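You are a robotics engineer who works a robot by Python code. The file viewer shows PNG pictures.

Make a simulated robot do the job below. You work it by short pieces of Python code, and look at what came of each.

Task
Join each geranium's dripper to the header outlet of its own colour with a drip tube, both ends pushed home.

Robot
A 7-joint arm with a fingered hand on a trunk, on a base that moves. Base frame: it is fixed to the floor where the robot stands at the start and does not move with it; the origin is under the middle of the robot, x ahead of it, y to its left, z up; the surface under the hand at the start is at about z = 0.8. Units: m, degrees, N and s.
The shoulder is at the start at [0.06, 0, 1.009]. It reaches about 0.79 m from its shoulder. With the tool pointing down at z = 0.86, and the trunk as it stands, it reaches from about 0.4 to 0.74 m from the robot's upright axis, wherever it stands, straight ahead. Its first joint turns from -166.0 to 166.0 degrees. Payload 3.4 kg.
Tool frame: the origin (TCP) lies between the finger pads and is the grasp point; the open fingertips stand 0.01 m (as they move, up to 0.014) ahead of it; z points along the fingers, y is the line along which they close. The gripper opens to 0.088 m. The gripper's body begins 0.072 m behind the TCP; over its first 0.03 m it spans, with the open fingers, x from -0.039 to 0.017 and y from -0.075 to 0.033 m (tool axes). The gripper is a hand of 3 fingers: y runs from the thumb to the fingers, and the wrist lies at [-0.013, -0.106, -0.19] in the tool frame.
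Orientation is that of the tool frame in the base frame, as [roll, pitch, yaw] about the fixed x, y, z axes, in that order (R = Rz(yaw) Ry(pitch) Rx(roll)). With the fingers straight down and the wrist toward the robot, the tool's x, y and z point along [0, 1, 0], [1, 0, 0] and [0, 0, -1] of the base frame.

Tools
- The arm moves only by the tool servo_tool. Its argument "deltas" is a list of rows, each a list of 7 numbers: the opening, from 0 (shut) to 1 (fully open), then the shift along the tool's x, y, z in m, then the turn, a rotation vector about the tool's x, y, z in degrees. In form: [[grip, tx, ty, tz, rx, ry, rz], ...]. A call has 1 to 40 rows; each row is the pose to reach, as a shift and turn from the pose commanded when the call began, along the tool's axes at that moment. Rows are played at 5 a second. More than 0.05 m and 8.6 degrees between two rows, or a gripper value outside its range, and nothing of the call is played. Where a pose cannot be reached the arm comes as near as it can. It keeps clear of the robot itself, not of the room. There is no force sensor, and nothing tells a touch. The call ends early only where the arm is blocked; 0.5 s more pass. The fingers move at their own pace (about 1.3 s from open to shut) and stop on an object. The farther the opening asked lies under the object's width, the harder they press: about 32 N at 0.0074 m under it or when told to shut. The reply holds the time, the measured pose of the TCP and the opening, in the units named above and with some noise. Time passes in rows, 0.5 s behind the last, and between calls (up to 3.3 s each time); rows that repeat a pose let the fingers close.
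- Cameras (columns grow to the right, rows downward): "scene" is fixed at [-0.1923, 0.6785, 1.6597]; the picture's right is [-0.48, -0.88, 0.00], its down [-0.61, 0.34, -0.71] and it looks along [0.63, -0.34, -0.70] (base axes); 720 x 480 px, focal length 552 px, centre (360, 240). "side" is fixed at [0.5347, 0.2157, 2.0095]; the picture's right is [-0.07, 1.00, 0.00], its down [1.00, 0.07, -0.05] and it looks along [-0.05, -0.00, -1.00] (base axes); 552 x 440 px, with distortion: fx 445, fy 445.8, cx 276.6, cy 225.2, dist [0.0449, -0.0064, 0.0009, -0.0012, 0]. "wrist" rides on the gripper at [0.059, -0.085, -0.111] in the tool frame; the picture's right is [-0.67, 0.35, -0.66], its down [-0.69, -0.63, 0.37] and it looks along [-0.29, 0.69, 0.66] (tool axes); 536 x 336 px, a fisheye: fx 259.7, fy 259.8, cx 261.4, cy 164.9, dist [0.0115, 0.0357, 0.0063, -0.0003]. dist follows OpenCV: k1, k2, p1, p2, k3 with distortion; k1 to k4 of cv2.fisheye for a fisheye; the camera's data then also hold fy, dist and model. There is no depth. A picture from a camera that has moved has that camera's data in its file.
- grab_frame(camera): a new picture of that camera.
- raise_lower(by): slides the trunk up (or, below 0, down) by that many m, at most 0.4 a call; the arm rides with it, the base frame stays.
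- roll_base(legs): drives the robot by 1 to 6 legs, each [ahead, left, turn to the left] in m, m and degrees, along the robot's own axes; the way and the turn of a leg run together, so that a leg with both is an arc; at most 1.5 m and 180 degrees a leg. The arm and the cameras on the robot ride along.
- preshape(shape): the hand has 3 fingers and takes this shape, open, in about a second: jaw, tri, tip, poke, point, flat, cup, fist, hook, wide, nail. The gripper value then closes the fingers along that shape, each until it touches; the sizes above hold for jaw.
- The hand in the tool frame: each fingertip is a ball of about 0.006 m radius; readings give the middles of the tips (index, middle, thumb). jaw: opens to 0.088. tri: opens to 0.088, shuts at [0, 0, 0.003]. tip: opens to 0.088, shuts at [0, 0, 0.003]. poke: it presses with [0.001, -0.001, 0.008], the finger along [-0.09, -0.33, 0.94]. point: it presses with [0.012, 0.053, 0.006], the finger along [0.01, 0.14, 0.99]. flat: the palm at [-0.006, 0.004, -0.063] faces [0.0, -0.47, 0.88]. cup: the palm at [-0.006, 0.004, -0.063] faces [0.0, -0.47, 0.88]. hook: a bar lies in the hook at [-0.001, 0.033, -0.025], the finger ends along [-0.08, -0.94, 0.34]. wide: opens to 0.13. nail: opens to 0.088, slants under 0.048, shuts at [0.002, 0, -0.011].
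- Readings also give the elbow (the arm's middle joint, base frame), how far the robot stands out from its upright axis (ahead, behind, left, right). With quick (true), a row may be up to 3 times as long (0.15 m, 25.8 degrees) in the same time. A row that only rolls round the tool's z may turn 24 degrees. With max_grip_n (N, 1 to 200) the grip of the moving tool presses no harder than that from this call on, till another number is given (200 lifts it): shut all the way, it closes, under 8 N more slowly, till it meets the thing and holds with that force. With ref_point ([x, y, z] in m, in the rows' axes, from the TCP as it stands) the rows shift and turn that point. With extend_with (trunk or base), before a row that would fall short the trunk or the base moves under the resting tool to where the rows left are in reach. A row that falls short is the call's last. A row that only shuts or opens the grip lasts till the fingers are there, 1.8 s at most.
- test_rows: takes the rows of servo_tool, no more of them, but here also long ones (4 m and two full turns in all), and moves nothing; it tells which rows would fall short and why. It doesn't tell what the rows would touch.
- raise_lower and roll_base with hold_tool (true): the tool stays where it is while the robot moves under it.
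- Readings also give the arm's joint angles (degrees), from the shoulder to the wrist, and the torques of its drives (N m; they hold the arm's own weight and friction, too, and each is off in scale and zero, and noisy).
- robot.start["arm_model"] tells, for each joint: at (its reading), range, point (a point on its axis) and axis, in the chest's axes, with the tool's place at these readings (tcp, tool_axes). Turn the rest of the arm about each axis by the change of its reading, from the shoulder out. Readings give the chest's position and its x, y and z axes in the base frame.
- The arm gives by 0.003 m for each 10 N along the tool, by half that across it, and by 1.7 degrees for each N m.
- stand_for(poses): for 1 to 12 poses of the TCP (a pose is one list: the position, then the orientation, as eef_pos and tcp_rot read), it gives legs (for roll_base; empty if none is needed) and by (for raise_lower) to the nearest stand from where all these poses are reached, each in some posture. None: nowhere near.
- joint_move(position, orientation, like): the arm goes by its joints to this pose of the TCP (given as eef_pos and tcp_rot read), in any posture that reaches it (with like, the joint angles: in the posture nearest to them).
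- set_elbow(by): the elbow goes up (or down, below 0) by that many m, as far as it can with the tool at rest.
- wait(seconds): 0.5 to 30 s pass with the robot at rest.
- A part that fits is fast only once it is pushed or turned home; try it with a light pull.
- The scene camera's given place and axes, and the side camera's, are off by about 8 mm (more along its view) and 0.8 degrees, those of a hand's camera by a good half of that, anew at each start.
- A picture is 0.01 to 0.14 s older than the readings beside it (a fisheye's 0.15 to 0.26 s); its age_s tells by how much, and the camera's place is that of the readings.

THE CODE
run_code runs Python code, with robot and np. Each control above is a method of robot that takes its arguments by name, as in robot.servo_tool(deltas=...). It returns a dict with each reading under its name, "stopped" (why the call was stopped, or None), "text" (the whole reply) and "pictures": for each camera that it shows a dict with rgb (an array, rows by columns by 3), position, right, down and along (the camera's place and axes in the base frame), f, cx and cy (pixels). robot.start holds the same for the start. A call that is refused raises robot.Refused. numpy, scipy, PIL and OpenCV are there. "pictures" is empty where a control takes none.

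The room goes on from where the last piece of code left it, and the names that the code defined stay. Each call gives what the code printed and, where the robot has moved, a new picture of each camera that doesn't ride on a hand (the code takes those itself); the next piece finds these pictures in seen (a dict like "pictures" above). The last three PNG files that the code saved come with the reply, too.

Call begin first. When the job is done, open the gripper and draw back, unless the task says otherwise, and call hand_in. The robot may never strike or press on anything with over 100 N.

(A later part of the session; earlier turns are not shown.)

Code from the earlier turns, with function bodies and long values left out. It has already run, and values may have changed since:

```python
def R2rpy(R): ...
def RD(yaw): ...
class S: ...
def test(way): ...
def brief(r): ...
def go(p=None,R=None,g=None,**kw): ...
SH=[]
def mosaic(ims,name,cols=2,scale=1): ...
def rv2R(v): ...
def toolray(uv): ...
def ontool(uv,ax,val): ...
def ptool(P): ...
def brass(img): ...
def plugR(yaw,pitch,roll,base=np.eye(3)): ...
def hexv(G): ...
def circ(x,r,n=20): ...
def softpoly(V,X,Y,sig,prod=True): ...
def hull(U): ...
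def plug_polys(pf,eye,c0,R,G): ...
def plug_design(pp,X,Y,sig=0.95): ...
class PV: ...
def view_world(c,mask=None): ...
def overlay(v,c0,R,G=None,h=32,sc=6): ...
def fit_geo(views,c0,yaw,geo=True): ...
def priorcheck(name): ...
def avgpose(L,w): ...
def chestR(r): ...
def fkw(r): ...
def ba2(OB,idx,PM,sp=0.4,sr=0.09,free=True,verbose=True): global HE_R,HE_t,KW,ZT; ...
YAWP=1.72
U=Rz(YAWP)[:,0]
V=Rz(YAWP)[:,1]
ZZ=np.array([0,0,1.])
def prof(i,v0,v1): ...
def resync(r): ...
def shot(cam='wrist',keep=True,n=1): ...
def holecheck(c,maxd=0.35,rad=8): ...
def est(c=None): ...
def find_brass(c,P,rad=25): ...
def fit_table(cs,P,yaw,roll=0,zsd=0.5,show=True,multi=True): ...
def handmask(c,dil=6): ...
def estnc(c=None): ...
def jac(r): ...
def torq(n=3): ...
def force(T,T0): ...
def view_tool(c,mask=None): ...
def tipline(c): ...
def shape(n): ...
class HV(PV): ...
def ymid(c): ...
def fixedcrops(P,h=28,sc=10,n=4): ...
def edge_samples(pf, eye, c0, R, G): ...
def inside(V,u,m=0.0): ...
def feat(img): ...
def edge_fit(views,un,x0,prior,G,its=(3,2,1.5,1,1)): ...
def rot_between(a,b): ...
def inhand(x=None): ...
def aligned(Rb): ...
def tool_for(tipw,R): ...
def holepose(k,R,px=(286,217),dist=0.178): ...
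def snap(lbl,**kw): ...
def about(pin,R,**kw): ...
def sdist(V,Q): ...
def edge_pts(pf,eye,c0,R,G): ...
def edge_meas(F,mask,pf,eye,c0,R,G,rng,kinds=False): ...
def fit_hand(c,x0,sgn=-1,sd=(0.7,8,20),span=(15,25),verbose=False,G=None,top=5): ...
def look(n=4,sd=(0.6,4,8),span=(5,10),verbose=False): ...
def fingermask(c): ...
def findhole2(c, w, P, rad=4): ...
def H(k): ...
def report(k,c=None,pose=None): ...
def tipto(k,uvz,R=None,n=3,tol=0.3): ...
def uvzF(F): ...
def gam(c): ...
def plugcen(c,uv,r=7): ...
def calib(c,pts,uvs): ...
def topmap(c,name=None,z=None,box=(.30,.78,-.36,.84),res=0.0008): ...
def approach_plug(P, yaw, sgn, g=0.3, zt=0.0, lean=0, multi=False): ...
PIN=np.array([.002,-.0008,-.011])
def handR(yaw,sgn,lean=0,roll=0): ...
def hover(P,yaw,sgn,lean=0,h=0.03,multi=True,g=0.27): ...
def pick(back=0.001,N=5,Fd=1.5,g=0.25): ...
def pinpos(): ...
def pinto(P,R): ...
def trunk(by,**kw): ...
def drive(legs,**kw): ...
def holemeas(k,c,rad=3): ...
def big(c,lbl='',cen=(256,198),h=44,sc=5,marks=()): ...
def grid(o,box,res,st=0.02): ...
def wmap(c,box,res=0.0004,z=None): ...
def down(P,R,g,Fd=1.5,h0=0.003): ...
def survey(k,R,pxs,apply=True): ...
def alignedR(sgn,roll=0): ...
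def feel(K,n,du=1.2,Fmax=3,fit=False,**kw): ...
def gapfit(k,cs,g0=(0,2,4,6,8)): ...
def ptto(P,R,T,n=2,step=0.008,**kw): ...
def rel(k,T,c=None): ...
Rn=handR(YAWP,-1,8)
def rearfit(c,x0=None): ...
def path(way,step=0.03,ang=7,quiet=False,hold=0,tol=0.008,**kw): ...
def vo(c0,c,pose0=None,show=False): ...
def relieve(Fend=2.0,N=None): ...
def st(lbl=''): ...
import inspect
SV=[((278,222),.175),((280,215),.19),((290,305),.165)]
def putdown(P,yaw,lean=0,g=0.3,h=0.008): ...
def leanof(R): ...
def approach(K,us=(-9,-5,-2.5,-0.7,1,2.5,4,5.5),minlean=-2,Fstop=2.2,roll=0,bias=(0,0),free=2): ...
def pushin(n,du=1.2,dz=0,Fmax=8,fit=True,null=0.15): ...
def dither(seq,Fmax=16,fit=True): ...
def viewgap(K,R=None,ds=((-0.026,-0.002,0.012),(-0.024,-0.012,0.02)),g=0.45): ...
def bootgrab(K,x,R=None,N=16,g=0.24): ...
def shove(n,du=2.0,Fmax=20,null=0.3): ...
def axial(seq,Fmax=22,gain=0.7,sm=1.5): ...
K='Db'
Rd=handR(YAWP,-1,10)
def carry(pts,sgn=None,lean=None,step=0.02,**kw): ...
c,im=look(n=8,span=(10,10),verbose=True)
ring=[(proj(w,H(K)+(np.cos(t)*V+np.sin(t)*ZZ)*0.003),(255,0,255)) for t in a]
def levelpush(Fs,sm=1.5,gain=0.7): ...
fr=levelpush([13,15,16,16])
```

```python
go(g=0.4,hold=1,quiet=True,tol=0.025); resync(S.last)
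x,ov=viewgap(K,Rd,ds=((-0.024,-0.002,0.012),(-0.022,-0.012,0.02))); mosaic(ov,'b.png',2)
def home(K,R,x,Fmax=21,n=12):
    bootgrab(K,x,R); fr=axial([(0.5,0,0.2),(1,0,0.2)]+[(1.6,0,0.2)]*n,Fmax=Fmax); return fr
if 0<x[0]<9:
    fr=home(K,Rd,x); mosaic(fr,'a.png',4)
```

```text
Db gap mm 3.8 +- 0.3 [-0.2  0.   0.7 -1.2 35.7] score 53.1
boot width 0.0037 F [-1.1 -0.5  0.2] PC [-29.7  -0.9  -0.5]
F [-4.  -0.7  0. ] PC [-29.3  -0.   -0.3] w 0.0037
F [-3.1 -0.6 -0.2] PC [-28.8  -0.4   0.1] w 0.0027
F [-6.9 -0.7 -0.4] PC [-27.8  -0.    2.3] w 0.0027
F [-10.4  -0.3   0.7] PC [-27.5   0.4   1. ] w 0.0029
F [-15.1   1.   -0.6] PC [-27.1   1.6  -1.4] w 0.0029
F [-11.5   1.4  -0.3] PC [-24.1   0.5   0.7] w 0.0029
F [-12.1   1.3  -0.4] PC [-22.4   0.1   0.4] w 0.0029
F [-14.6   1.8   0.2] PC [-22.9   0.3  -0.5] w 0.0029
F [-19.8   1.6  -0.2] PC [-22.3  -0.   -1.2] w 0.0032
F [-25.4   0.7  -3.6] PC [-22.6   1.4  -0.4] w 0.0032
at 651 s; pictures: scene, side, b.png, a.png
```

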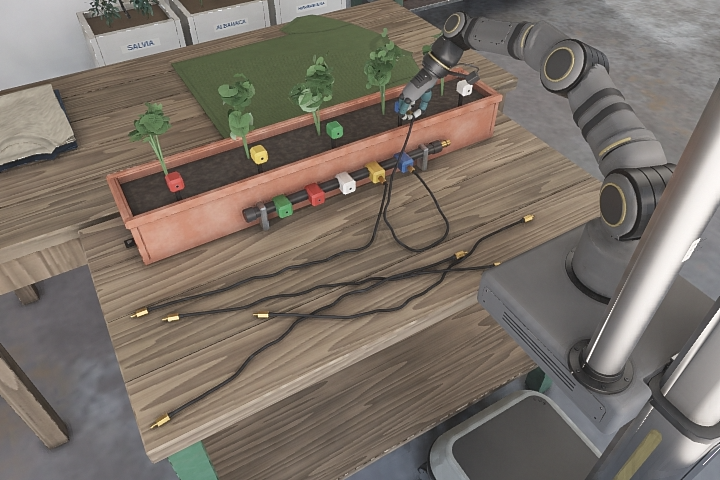

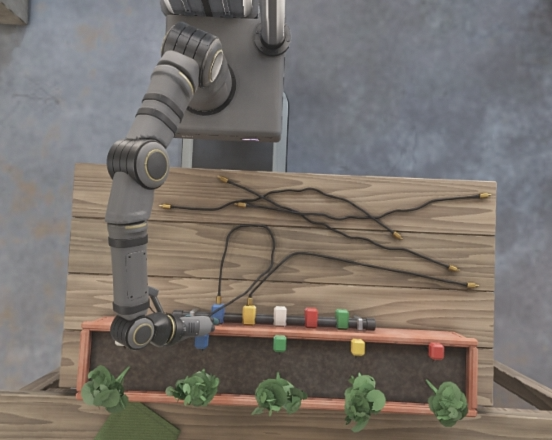

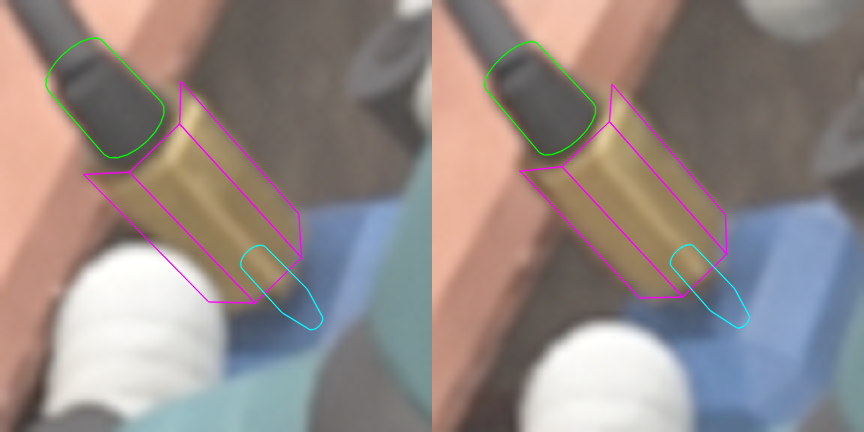

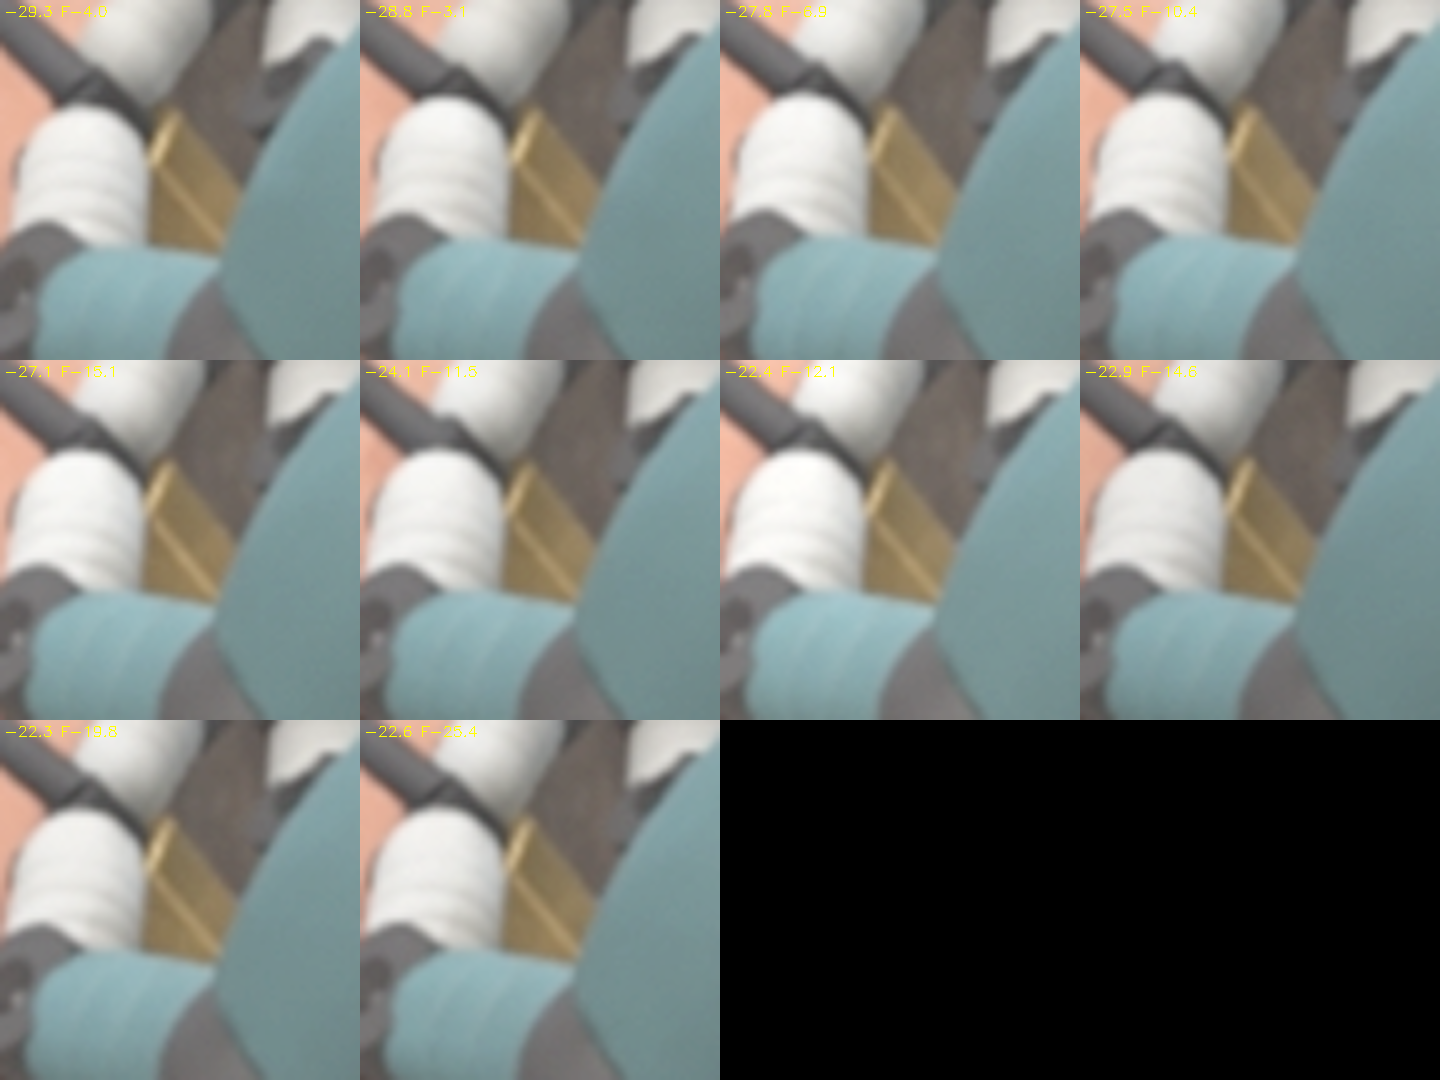

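```python
relieve(); go(g=0.45,hold=2,quiet=True)
x,ov=viewgap(K,Rd,ds=((-0.022,-0.002,0.012),(-0.02,-0.012,0.02))); mosaic(ov,'c.png',2)
go(S.p-0.05*U+0.04*ZZ,quiet=True); go([0.55,-0.10,1.02],RD(40),quiet=True)
o=topmap(shot('side',n=4),'b.png')
```

```text
relieve [-12.3   2.7  -3.8] [-22.3   0.1   0.7]
  relieve [-2.8  3.2 -1.2] [-22.9   0.2   0.1]
  relieve [-0.6  2.  -1.3] [-23.4   0.    0.8]
Db gap mm -0.6 +- 0.3 [ 0.4  0.4  0.9 -0.  -7.2] score 50.5
at 660 s; pictures: scene, side, c.png, b.png
```

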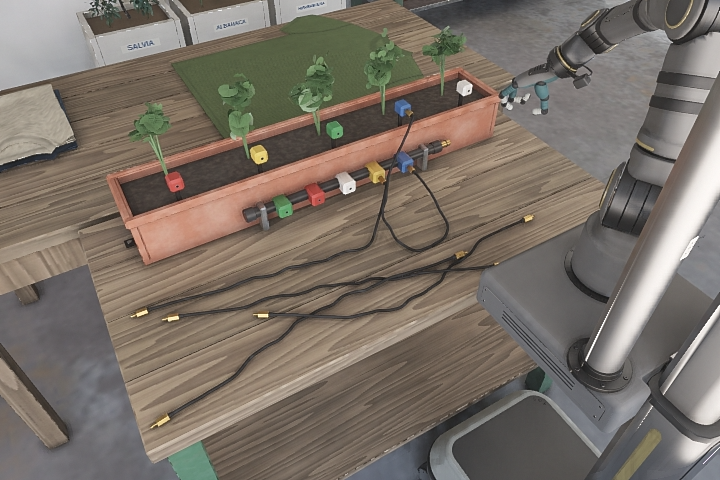

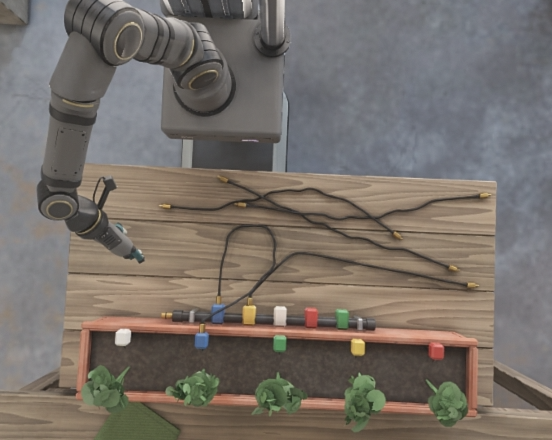

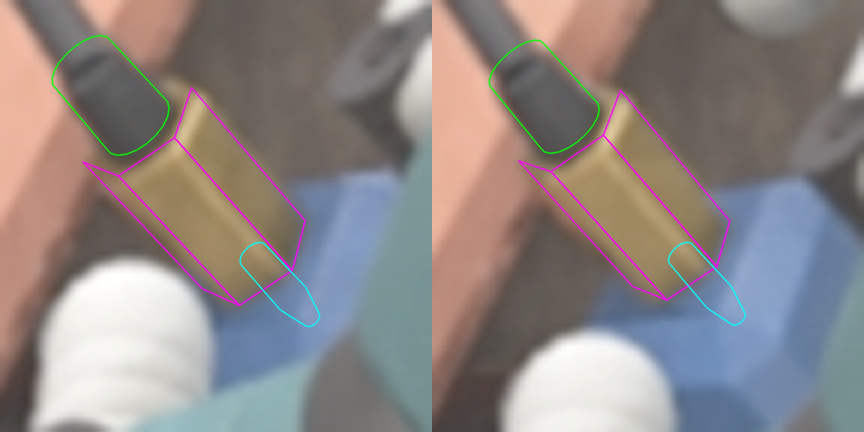

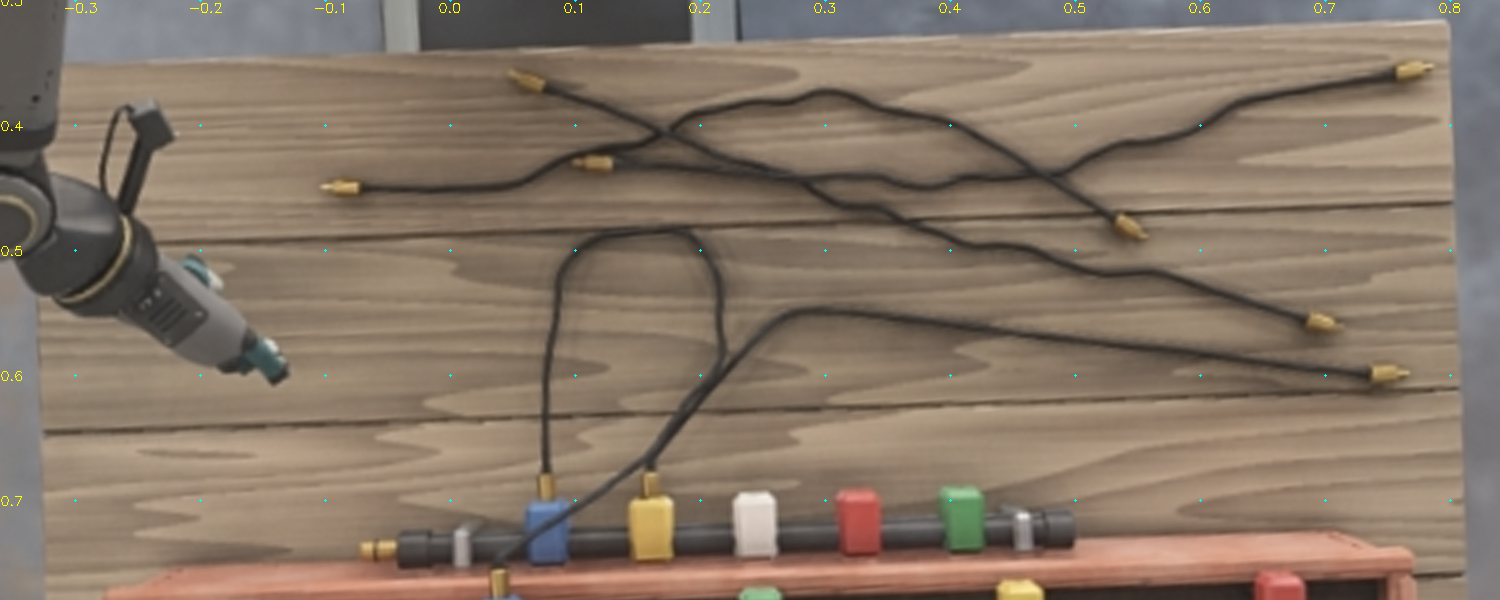

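```python
go([0.56,-0.02,1.0],RD(0),quiet=True)
r=drive([[0,0.24,0]])
def at(x,y,yaw,sgn,lean=0,z=0.8075): R=handR(yaw,sgn,lean); return (np.array([x,y,z])-R@PIN,R)
print(test([at(.48,.543,55,1,0,.9),at(.48,.543,55,1),at(.43,.55,75,1,0,.85),at(.378,.555,95,1)])[:400])
print(test([at(.47,.06,-90,-1,0,.9),at(.47,.06,-90,-1),at(.405,.06,-90,-1)])[:400])
print(test([at(.43,.116,-88,-1,20,.9),at(.43,.116,-88,-1,20),at(.55,.15,-45,-1,20,.86),at(.65,.242,1.7,-1,20,.851),at(.675,.242,1.7,-1,0,.851)])[:400])
```

```text
base [0.098, 0.2584, 1.3] chest [0.0983 0.2597 1.1162] [ 0.02 -0.02  1.48] shelf gap 0.0186 tcp [0.5556 0.2177 0.998 ] [179.76  -0.06  90.05]
every row is in reach
fingertips at the last pose, as now bent (base frame): [[0.404, 0.557, 0.808], [0.376, 0.547, 0.837], [0.351, 0.551, 0.809]]
every row is in reach
fingertips at the last pose, as now bent (base frame): [[0.431, 0.06, 0.809], [0.402, 0.052, 0.838], [0.378, 0.059, 0.81]]
would fall short: row 1, 2, 3 (row 1: joint 4, 7 at its end (1 is at the shoulder); short by 0.08 m and 8.0 degrees; another posture of the arm reaches the last pose; with extend_with the robot looks for a place from which the rows are in reach)
fingertips at the last pose, as now bent (base frame): [[0.675, 0.27, 0.852], [0.684, 0.241, 0.881], [0.677, 0.217, 0.853]]
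at 664 s; pictures: scene, side
```

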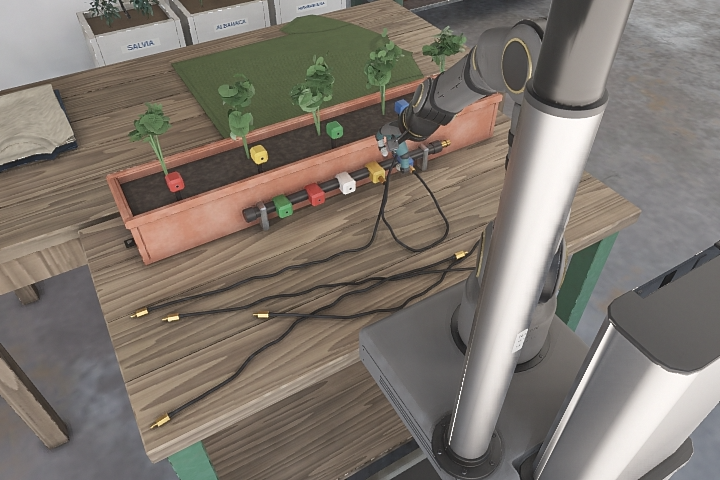

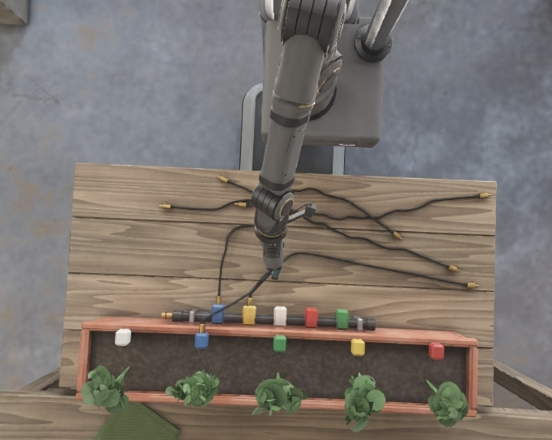

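```python
go(*at(.48,.543,55,1,0,.88),quiet=True)
im,c=hover((0.48,0.543),55,1,0)
im0=pick(back=0.002)
carry([(0.46,0.55,0.835,62),(0.41,0.57,0.835,80),(0.368,0.578,0.825,92)],step=0.015)
putdown((0.368,0.578),92,0,g=0.25)
go(S.p+[0.03,0,0.06],quiet=True)
go(*at(.47,.06,-90,-1,0,.9),quiet=True)
mosaic([im,im0],'c.png',2); o=topmap(shot('side',n=4),'b.png')
```

```text
plug [0.4818 0.5424 0.8065] yaw 59.1 pitch -0.3 roll 5.9 cost 0.0368
down: pinch height mm 5.3 F [ 0.1 -0.3  3.3] xy err [0.6 0.4]
in hand [  3.2  -1.6 -13.4  -4.1   2.8  -1.8] tip [ 25.1  -3.2 -14.5] +- [0.  0.3 0.4] px [236.2 181.5] score 26.3
width 0.0078
!! t: 691.8
eef_pos: [0.4189, 0.4441, 0.8805]
tcp_rot: [179.9, 0.0, 91.5]
width: 0.022
shape: nail
fingertips: [[0.0017, 0.0163, -0.0099], [-0.0069, -0.0021, -0.0396], [0.0008, -0.0187, -0.0109]]
joint angles: [-34.2, 16.7, 10.9, 146.9, -112.2, 30.2, 151.7]
joint torques: [-0.08, -5.91, 0.13, -3.02, -0.04, 0.47, -0.05]
elbow: [0.2386, 0.3286, 1.3563]
out of reach, approached as far as the arm can: row 5 (row 5: joint 4 at its end (1 is at the shoulder); short by 0.011 m and 0.0 degrees)
joints allow a turn about the tool's z of: [190.0, 0.0]
trunk travel left (down, up): [-0.59, 0.0]
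robot x, y, 
t 691.8 p [0.4189 0.4441 0.8805] rpy [179.9, 0.0, 91.5] err mm [-51.9 386.1  -8.5] ang 1.5 w 0.022 q [-34, 17, 11, 147, -112, 30, 152] ch [0.0967, 0.2615, 1.1172] stop None
Traceback (most recent call last):
  File "code107", line 7, in <module>
    go(*at(.47,.06,-90,-1,0,.9),quiet=True)
    ~~^^^^^^^^^^^^^^^^^^^^^^^^^^^^^^^^^^^^^
  File "code4", line 24, in go
    def go(p=None,R=None,g=None,**kw): return path([(p,R,g)],**kw)
                                              ~~~~^^^^^^^^^^^^^^^^
  File "code73", line 17, in path
    raise RuntimeError('move short')
RuntimeError: move short
at 692 s; pictures: scene, side
```

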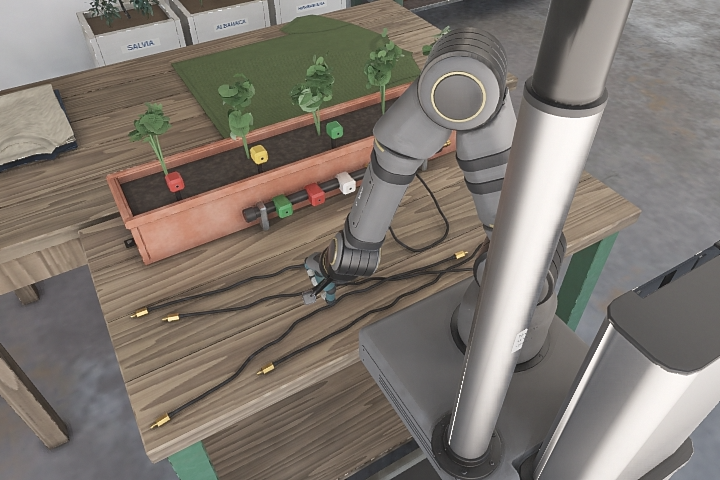

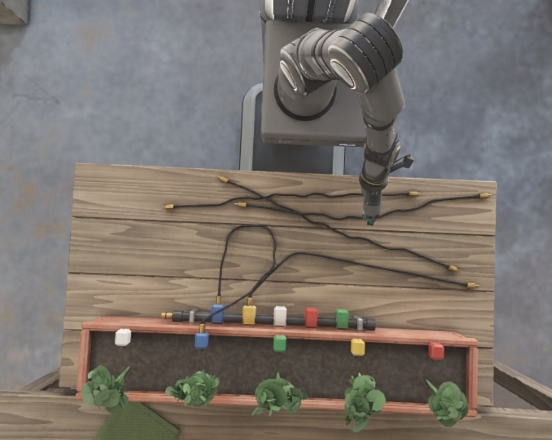

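```python
src=inspect.getsource(path).replace("if r['stopped']: resync(r)","resync(r)"); exec(src)
resync(S.last)
path([([0.54,0.40,0.93],RD(0)),([0.56,0.15,0.95],RD(0)),([0.55,-0.05,0.93],RD(10))])
o=topmap(shot('side',n=4),'b.png')
for l in (0,10,20): print(l,test([at(.50,.08,-88,-1,l,.88),at(.43,.116,-88,-1,l,.85),at(.43,.116,-88,-1,l),at(.55,.15,-45,-1,l,.86),at(.65,.242,1.7,-1,l,.851),at(.675,.242,1.7,-1,0,.851)])[:200])
```

```text
t 697.1 p [ 0.5482 -0.049   0.9345] rpy [-179.6, 0.4, 100.0] err mm [-1.8  1.   4.5] ang 0.57 w 0.022 q [63, 39, 16, 92, -143, -36, 91] ch [0.0973, 0.2593, 1.1163] stop None
0 every row is in reach
fingertips at the last pose, as now bent (base frame): [[0.673, 0.259, 0.852], [0.683, 0.239, 0.882], [0.675, 0.224, 0.853]]
10 would fall short: row 2 (row 2: joint 4 at its end (1 is at the shoulder); short by 0.009 m and 0.0 degrees; another posture of the arm reaches the last pose; with extend_with the robot looks for a pl
20 would fall short: row 2 (row 2: joint 4 at its end (1 is at the shoulder); short by 0.03 m and 0.0 degrees; another posture of the arm reaches the last pose; with extend_with the robot looks for a pla
at 697 s; pictures: scene, side, b.png
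```

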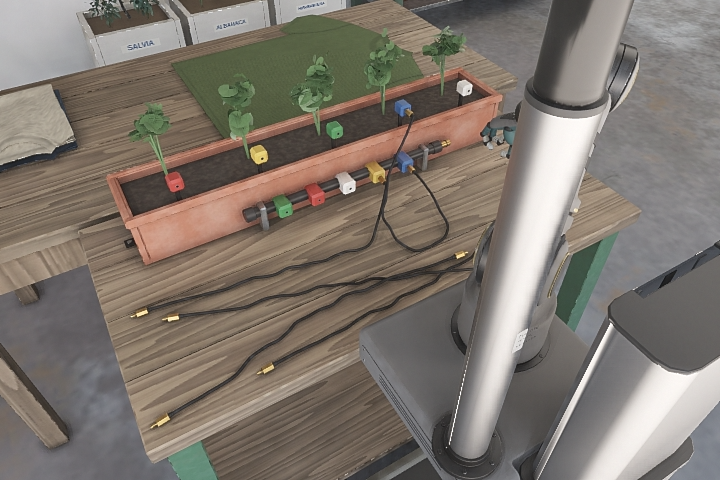

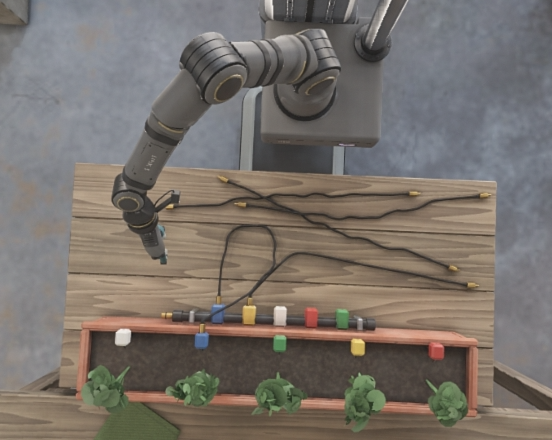

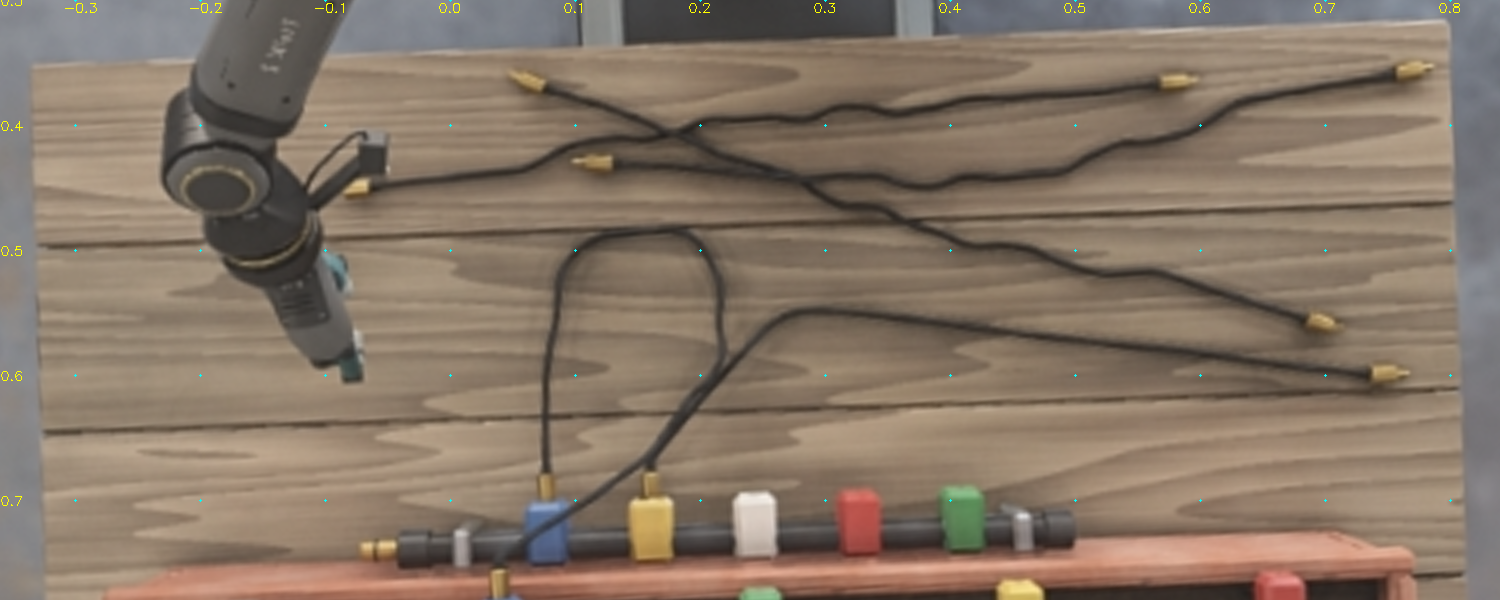

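```python
def jm(p,R,like):
    r=robot.joint_move(position=list(map(float,p)),orientation=list(map(float,R2rpy(R))),like=list(map(float,like))); resync(r); brief(r); return r
go([0.52,0.05,1.0],RD(20),quiet=True)
jm([0.52,0.08,1.0],RD(20),[89,23,54,123,30,26,-84])
go(*at(.46,.055,-90,-1,0,.86),g=0.05,quiet=True)
go(*at(.458,.055,-90,-1,0,.8095),step=0.01,hold=1,quiet=True); print(pinpos(),(lambda a:a[0]+a[1]@PIN)(estnc()))
go(*at(.405,.06,-90,-1,0,.8095),step=0.008,quiet=True)
go(*at(.41,.06,-90,-1,0,.84),step=0.01,quiet=True)
im,c=hover((0.43,0.116),-88,-1,0,h=0.025)
mosaic([im,gam(c)],'c.png',2,1.3)
```

```text
t 703.1 p [0.5197 0.0798 1.0016] rpy [-180.0, -0.1, 109.9] err mm [0.2 0.1 1.2] ang 0.1 w 0.0221 q [89, 20, 52, 117, 29, 34, -82] ch [0.0971, 0.2596, 1.1168] stop None
[0.458  0.055  0.8095] [0.4584 0.0526 0.81  ]
plug [0.431  0.1206 0.8065] yaw -90.4 pitch 2.4 roll 56.8 cost 0.0289
at 710 s; pictures: scene, side, c.png
```

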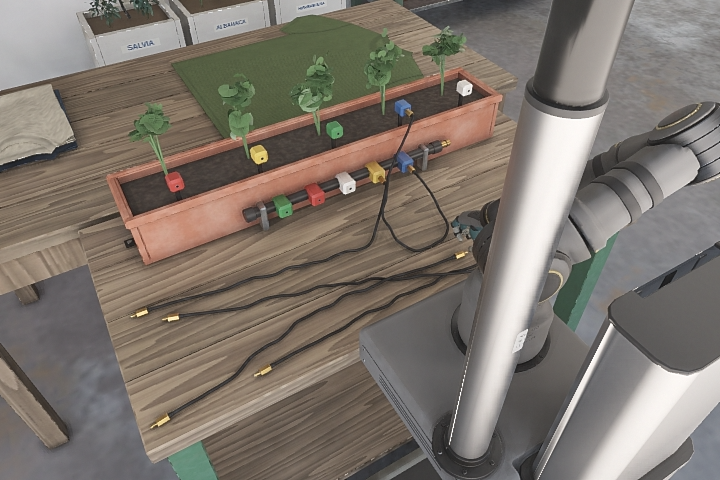

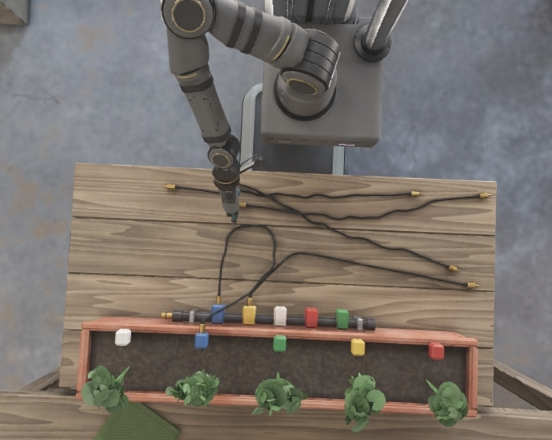

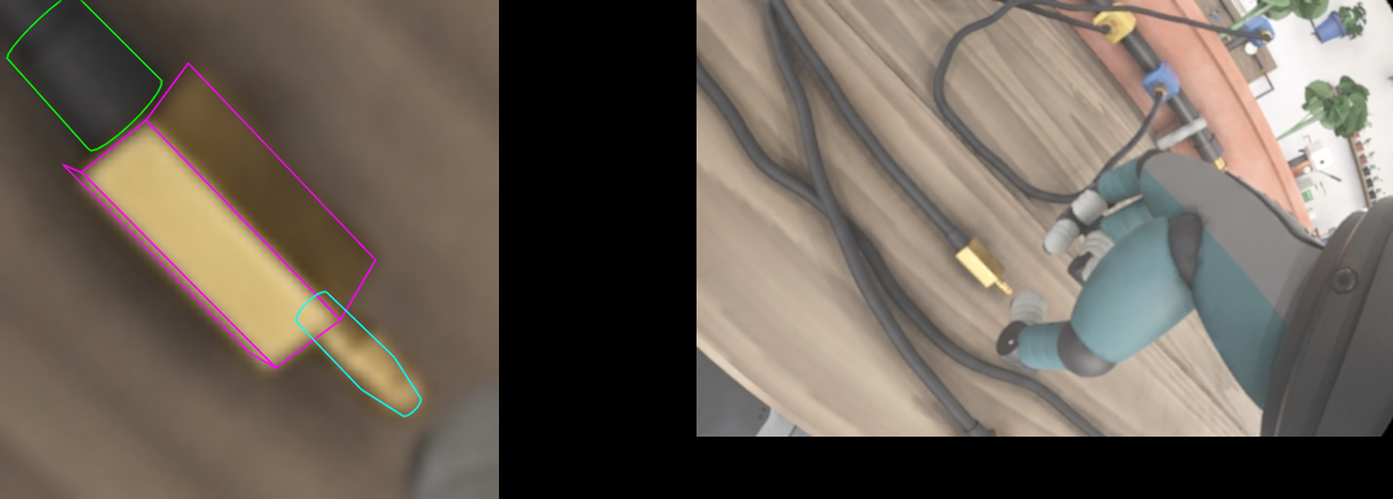

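```python
im0=pick(back=0.002)
carry([(0.45,0.09,0.84,-85),(0.50,0.04,0.84,-75),(0.53,0.015,0.825,-72)],step=0.015)
putdown((0.53,0.015),-72,0,g=0.25)
go(S.p+[0.02,0,0.08],quiet=True); go([0.56,0.10,1.0],RD(40),quiet=True)
r=drive([[0,-0.115,0]])
o=topmap(shot('side',n=4),'b.png')
```

```text
down: pinch height mm 5.9 F [-0.3 -0.   2.6] xy err [0.5 0.2]
in hand [ -1.8  -1.7 -11.6  -2.2  -1.3  12.5] tip [-23.8  -0.9 -11.1] +- [0. 0. 0.] px [294.1 236.6] score 25.5
width 0.0074
base [0.1035, 0.144, 1.4] chest [0.101  0.1468 1.1168] [ 0.01 -0.02  1.49] shelf gap 0.0193 tcp [ 0.5653 -0.0141  0.9979] [-179.81   -0.01  130.23]
at 731 s; pictures: scene, side, b.png
```

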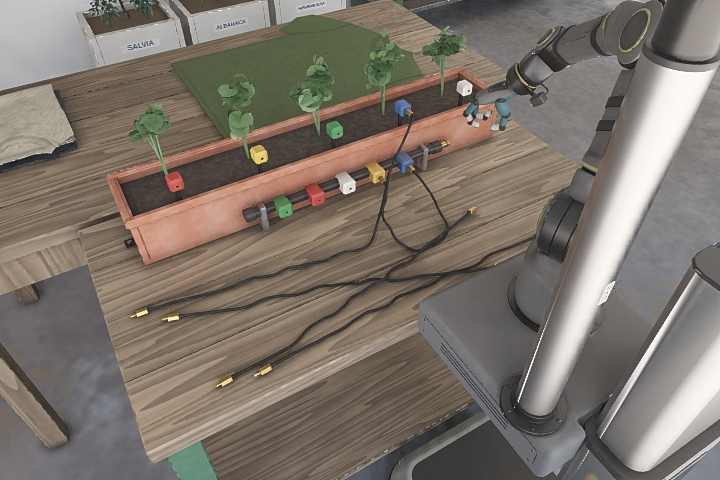

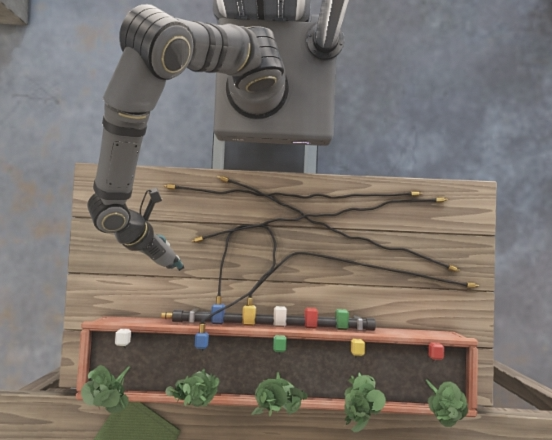

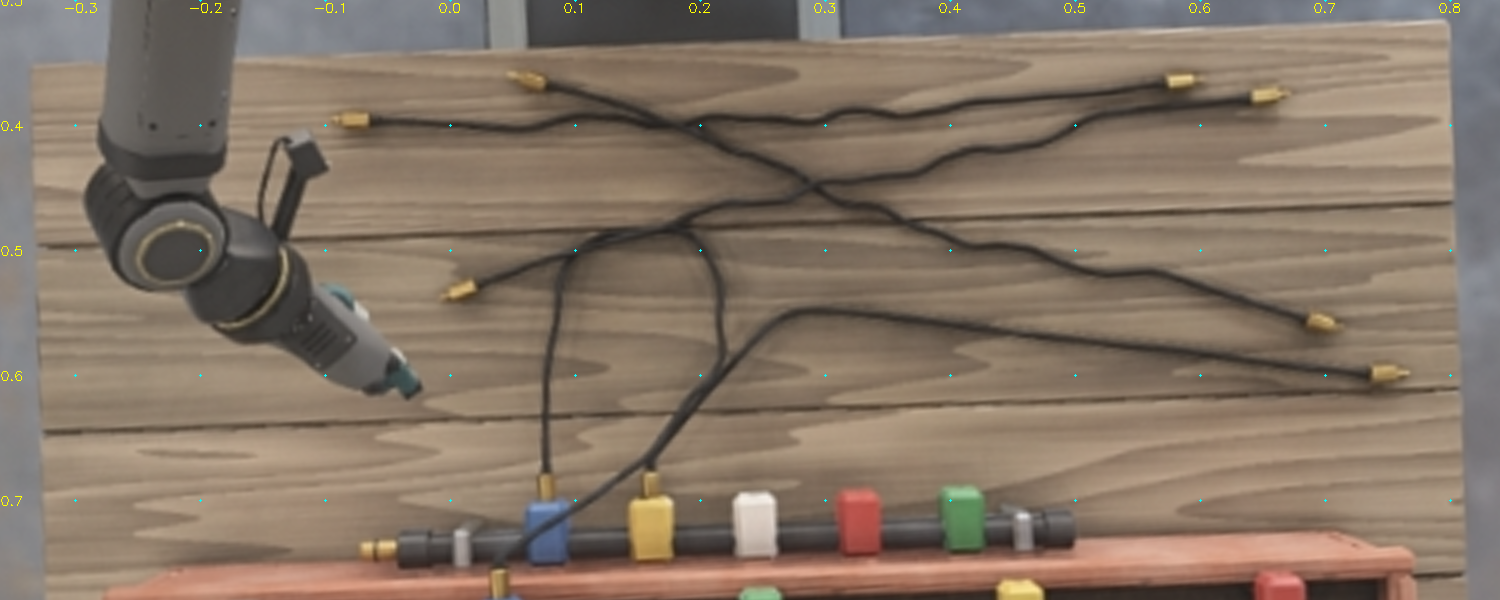

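```python
K='Hw'
go([0.60,0.24,0.95],Rn,0.4,quiet=True)
go(holepose(K,Rn,*SV[0])+[-0.02,0,0.03],Rn,0.4,quiet=True)
fr=survey(K,Rn,SV); cD=SH[-2]
go(S.p-0.04*U+0.06*ZZ,quiet=True)
go(*at(.535,.01,-70,-1,20,.90),quiet=True)
im,c=hover((0.532,0.010),-70,-1,20)
mosaic(fr+[im],'a.png',4); mosaic([gam(cD),gam(c)],'b.png',2,1.4)
```

```text
Hw off u,v,z [-0.1 -0.3 -0.4] in plane [-0.2 -0.5] con 0.78 tcp [0.6662 0.2256 0.8572] [  30.   66.   40.   73.    2.   47. -105.]
Hw off u,v,z [ 0.1 -0.3 -0.2] in plane [-0.5 -0. ] con 0.76 tcp [0.6606 0.2127 0.8645] [  32.   64.   41.   75.    2.   48. -106.]
Hw off u,v,z [-0.  -0.2 -0.1] in plane [-0.2 -0.1] con 0.79 tcp [0.6388 0.2721 0.8467] [  28.   63.   41.   83.    3.   38. -102.]
OFF [ 0.1 -0.2 -0.3]
plug [0.5323 0.0109 0.8065] yaw -69.7 pitch 4.2 roll -3.4 cost 0.0311
at 744 s; pictures: scene, side, a.png, b.png
```

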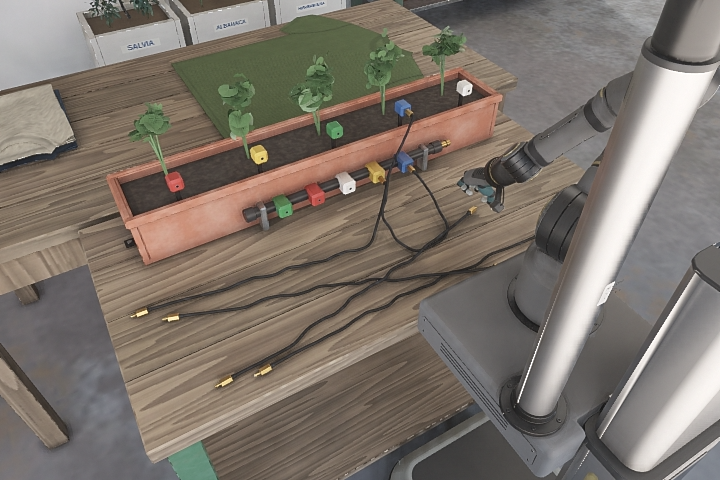

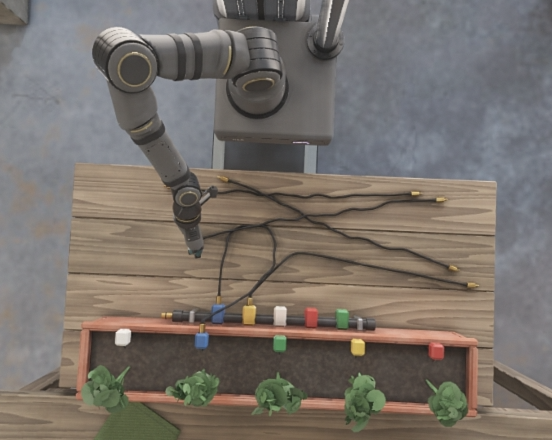

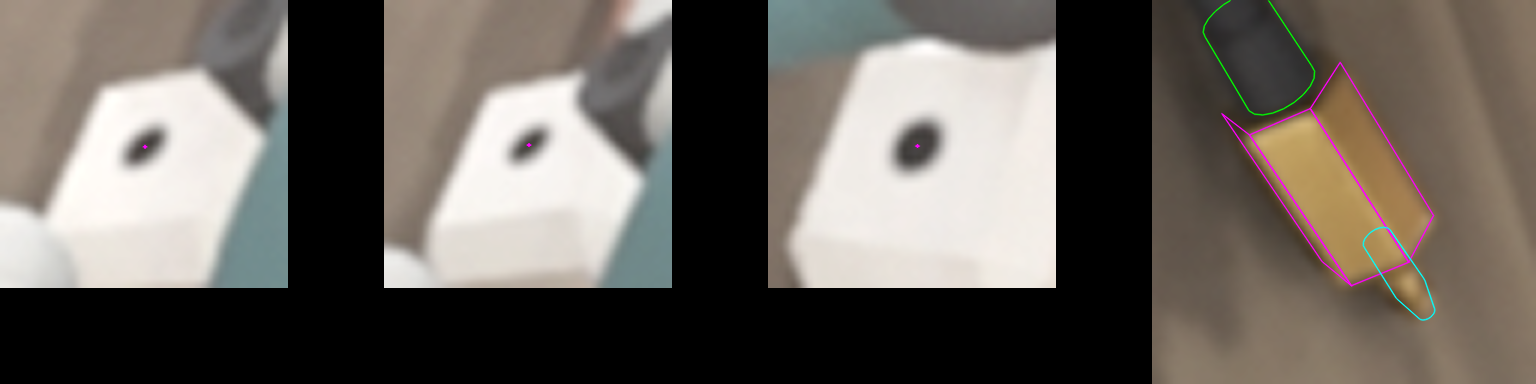

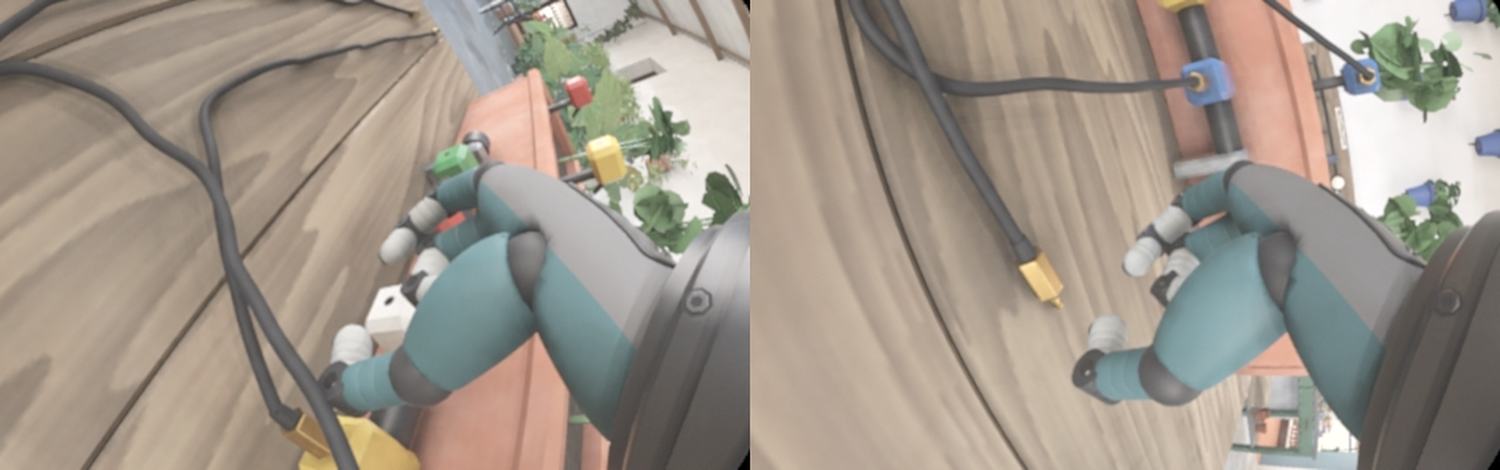

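```python
def insert(K,minlean=-2,Fs=(3,3,4,4,6,8,10,11),nmax=8):
    c,im1=look(span=(10,20),sd=(0.6,6,15)); o=report(K); S.im1=im1
    if S.x[4]+minlean>17: print('too steep'); return []
    fr=approach(K,minlean=minlean,bias=(0,-0.4),Fstop=1.2)
    o=report(K)
    if o[0]<2.0: print('shallow contact: stop'); return fr
    go(g=0.0,max_grip_n=14,quiet=True)
    return fr+levelpush(Fs)
im0=pick(back=0.004); h=H(K)
carry([(0.55,0.04,0.86,-60),(0.59,0.15,0.88,-30),(0.62,0.235,0.865,-5),(h[0]-0.047,h[1]-0.001,h[2],YAWP)],step=0.03,max_grip_n=9)
fr=insert(K)
if fr: mosaic(fr,'a.png',5,0.85)
mosaic([im0,S.im1],'b.png',2,0.7)
```

```text
down: pinch height mm 6.0 F [ 1.3 -0.5  2.5] xy err [-0.8 -0.8]
in hand [ -1.   -1.7 -11.6   0.  -22.1   6.2] tip [-21.4  -1.7  -3.3] +- [0.1 0.8 0.6] px [281.6 237.9] score 18.3
width 0.0094
in hand [ -1.7  -1.7 -12.   -5.7  -3.9  11.8] tip [-23.5   0.5 -10.5] +- [0.1 0.7 0.6] px [293.7 234.6] score 21.4
tip-hole u,v,z mm [-25.    1.1   9. ] axis yaw 5.7 up 16.0
in hand [ -1.5  -1.5 -12.1  -5.9   1.3  12.5] tip [-23.4   0.7 -12.5] +- [0.1 0.8 0.9] px [296.3 233.6] score 19.0
t 758.4 lean 4.0 F [0. 0. 0.] tip-hole u,v,z mm [-11.2   0.5   2.6] axis yaw 0.3 up 5.2
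in hand [ -1.3  -1.5 -12.6  -6.1   5.6  15.2] tip [-23.1   0.8 -14.7] +- [0.1 0.3 0.6] px [298.9 232.4] score 18.8
t 759.1 lean -1.0 F [ 0.  0. -0.] tip-hole u,v,z mm [-5.3 -1.3  2.9] axis yaw 0.0 up 4.6
in hand [ -1.3  -1.6 -12.3  -5.5   4.8  11.5] tip [-23.2   0.5 -14.1] +- [0.1 0.4 0.8] px [298.  233.2] score 19.3
t 759.9 lean -1.9 F [-0.1  0.  -0.2] tip-hole u,v,z mm [-1.8 -0.5 -0.6] axis yaw -0.7 up 2.9
in hand [ -1.4  -1.5 -12.2  -5.3   5.5  13.4] tip [-23.2   0.5 -14.3] +- [0.2 0.5 1.1] px [298.3 233.1] score 17.5
t 760.4 lean -1.8 F [ 0.3  0.1 -0.2] tip-hole u,v,z mm [ 0.1 -0.2 -0. ] axis yaw -0.9 up 3.7
in hand [ -1.7  -1.6 -12.2  -3.5   6.2  14.1] tip [-23.5  -0.3 -14.6] +- [0.4 0.8 0.6] px [298.6 234.4] score 18.0
t 761.0 lean -1.8 F [-0.3 -0.  -0.2] tip-hole u,v,z mm [ 2.3 -0.4 -0.5] axis yaw -2.6 up 4.4
in hand [ -1.6  -1.6 -12.3  -2.6   8.1  10.2] tip [-23.4  -0.7 -15.4] +- [0.1 0.3 0.2] px [299.4 234.6] score 19.9
t 761.4 lean -1.9 F [-1.5 -0.1 -0.4] tip-hole u,v,z mm [ 2.8 -1.1  0.2] axis yaw -3.6 up 6.2
tip-hole u,v,z mm [ 2.8 -1.1  0.2] axis yaw -3.6 up 6.2
in hand [ -0.8  -1.7 -12.5  -1.1   5.1  11.4] tip [-22.7  -1.3 -14.4] +- [0.  0.2 0.2] px [297. 235.] score 20.4
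F [-1.2  1.5 -1.8] centre [-19.6   0.1  -1.7] tip-hole u,v,z mm [ 2.2 -1.8 -0.5] axis yaw -5.0 up 3.2
in hand [  0.1  -1.6 -12.6  -2.7   2.   11.2] tip [-21.9  -0.6 -13.4] +- [0. 0. 0.] px [295.2 233.6] score 24.0
F [ 1.2 -1.4 -0.8] centre [-18.8  -1.    0.3] tip-hole u,v,z mm [ 3.2 -2.3  0.4] axis yaw -3.5 up 0.2
in hand [ -0.   -1.7 -12.1  -1.    3.2  11. ] tip [-22.   -1.3 -13.3] +- [0.1 0.5 0.6] px [294.8 234.8] score 23.9
F [-1.4  0.2 -0.9] centre [-17.4   0.4  -0.7] tip-hole u,v,z mm [ 4.5 -1.5 -0.1] axis yaw -5.1 up 1.4
in hand [  0.6  -1.6 -12.5  -1.    1.4  13.6] tip [-21.4  -1.2 -13. ] +- [0.2 0.1 0.2] px [293.9 234.2] score 24.4
F [-3.9 -0.  -0.7] centre [-18.2   0.9   0.5] tip-hole u,v,z mm [ 3.7 -1.1  0.3] axis yaw -5.1 up -0.5
in hand [  0.2  -1.7 -12.6  -0.4   0.4  12.4] tip [-21.8  -1.6 -12.8] +- [0. 0. 0.] px [293.8 235.1] score 25.6
F [-3.6  2.2 -1.7] centre [-17.5   1.4   0.2] tip-hole u,v,z mm [ 4.4 -0.8 -0.3] axis yaw -5.7 up -1.4
in hand [  0.6  -1.6 -12.6  -0.7   2.   13. ] tip [-21.4  -1.4 -13.4] +- [0. 0. 0.] px [294.2 234.2] score 24.7
F [-5.9  2.4 -1.5] centre [-17.5   1.4  -1.1] tip-hole u,v,z mm [ 4.4 -0.6 -1. ] axis yaw -5.2 up 0.1
in hand [  0.7  -1.6 -12.6  -1.4   2.5  12.3] tip [-21.3  -1.1 -13.6] +- [0. 0. 0.] px [294.6 233.7] score 23.9
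F [-7.6  2.4 -1.9] centre [-16.3   1.2  -0.4] tip-hole u,v,z mm [ 5.6 -0.6 -0.2] axis yaw -4.5 up 0.6
in hand [  0.6  -1.6 -12.7  -0.9   1.5  12.2] tip [-21.4  -1.3 -13.2] +- [0. 0. 0.] px [294.1 234.1] score 24.7
F [-8.3  3.4 -3. ] centre [-16.3   0.9  -0. ] tip-hole u,v,z mm [ 5.6 -1.  -0.2] axis yaw -4.9 up -0.5
at 767 s; pictures: scene, side, a.png, b.png
```

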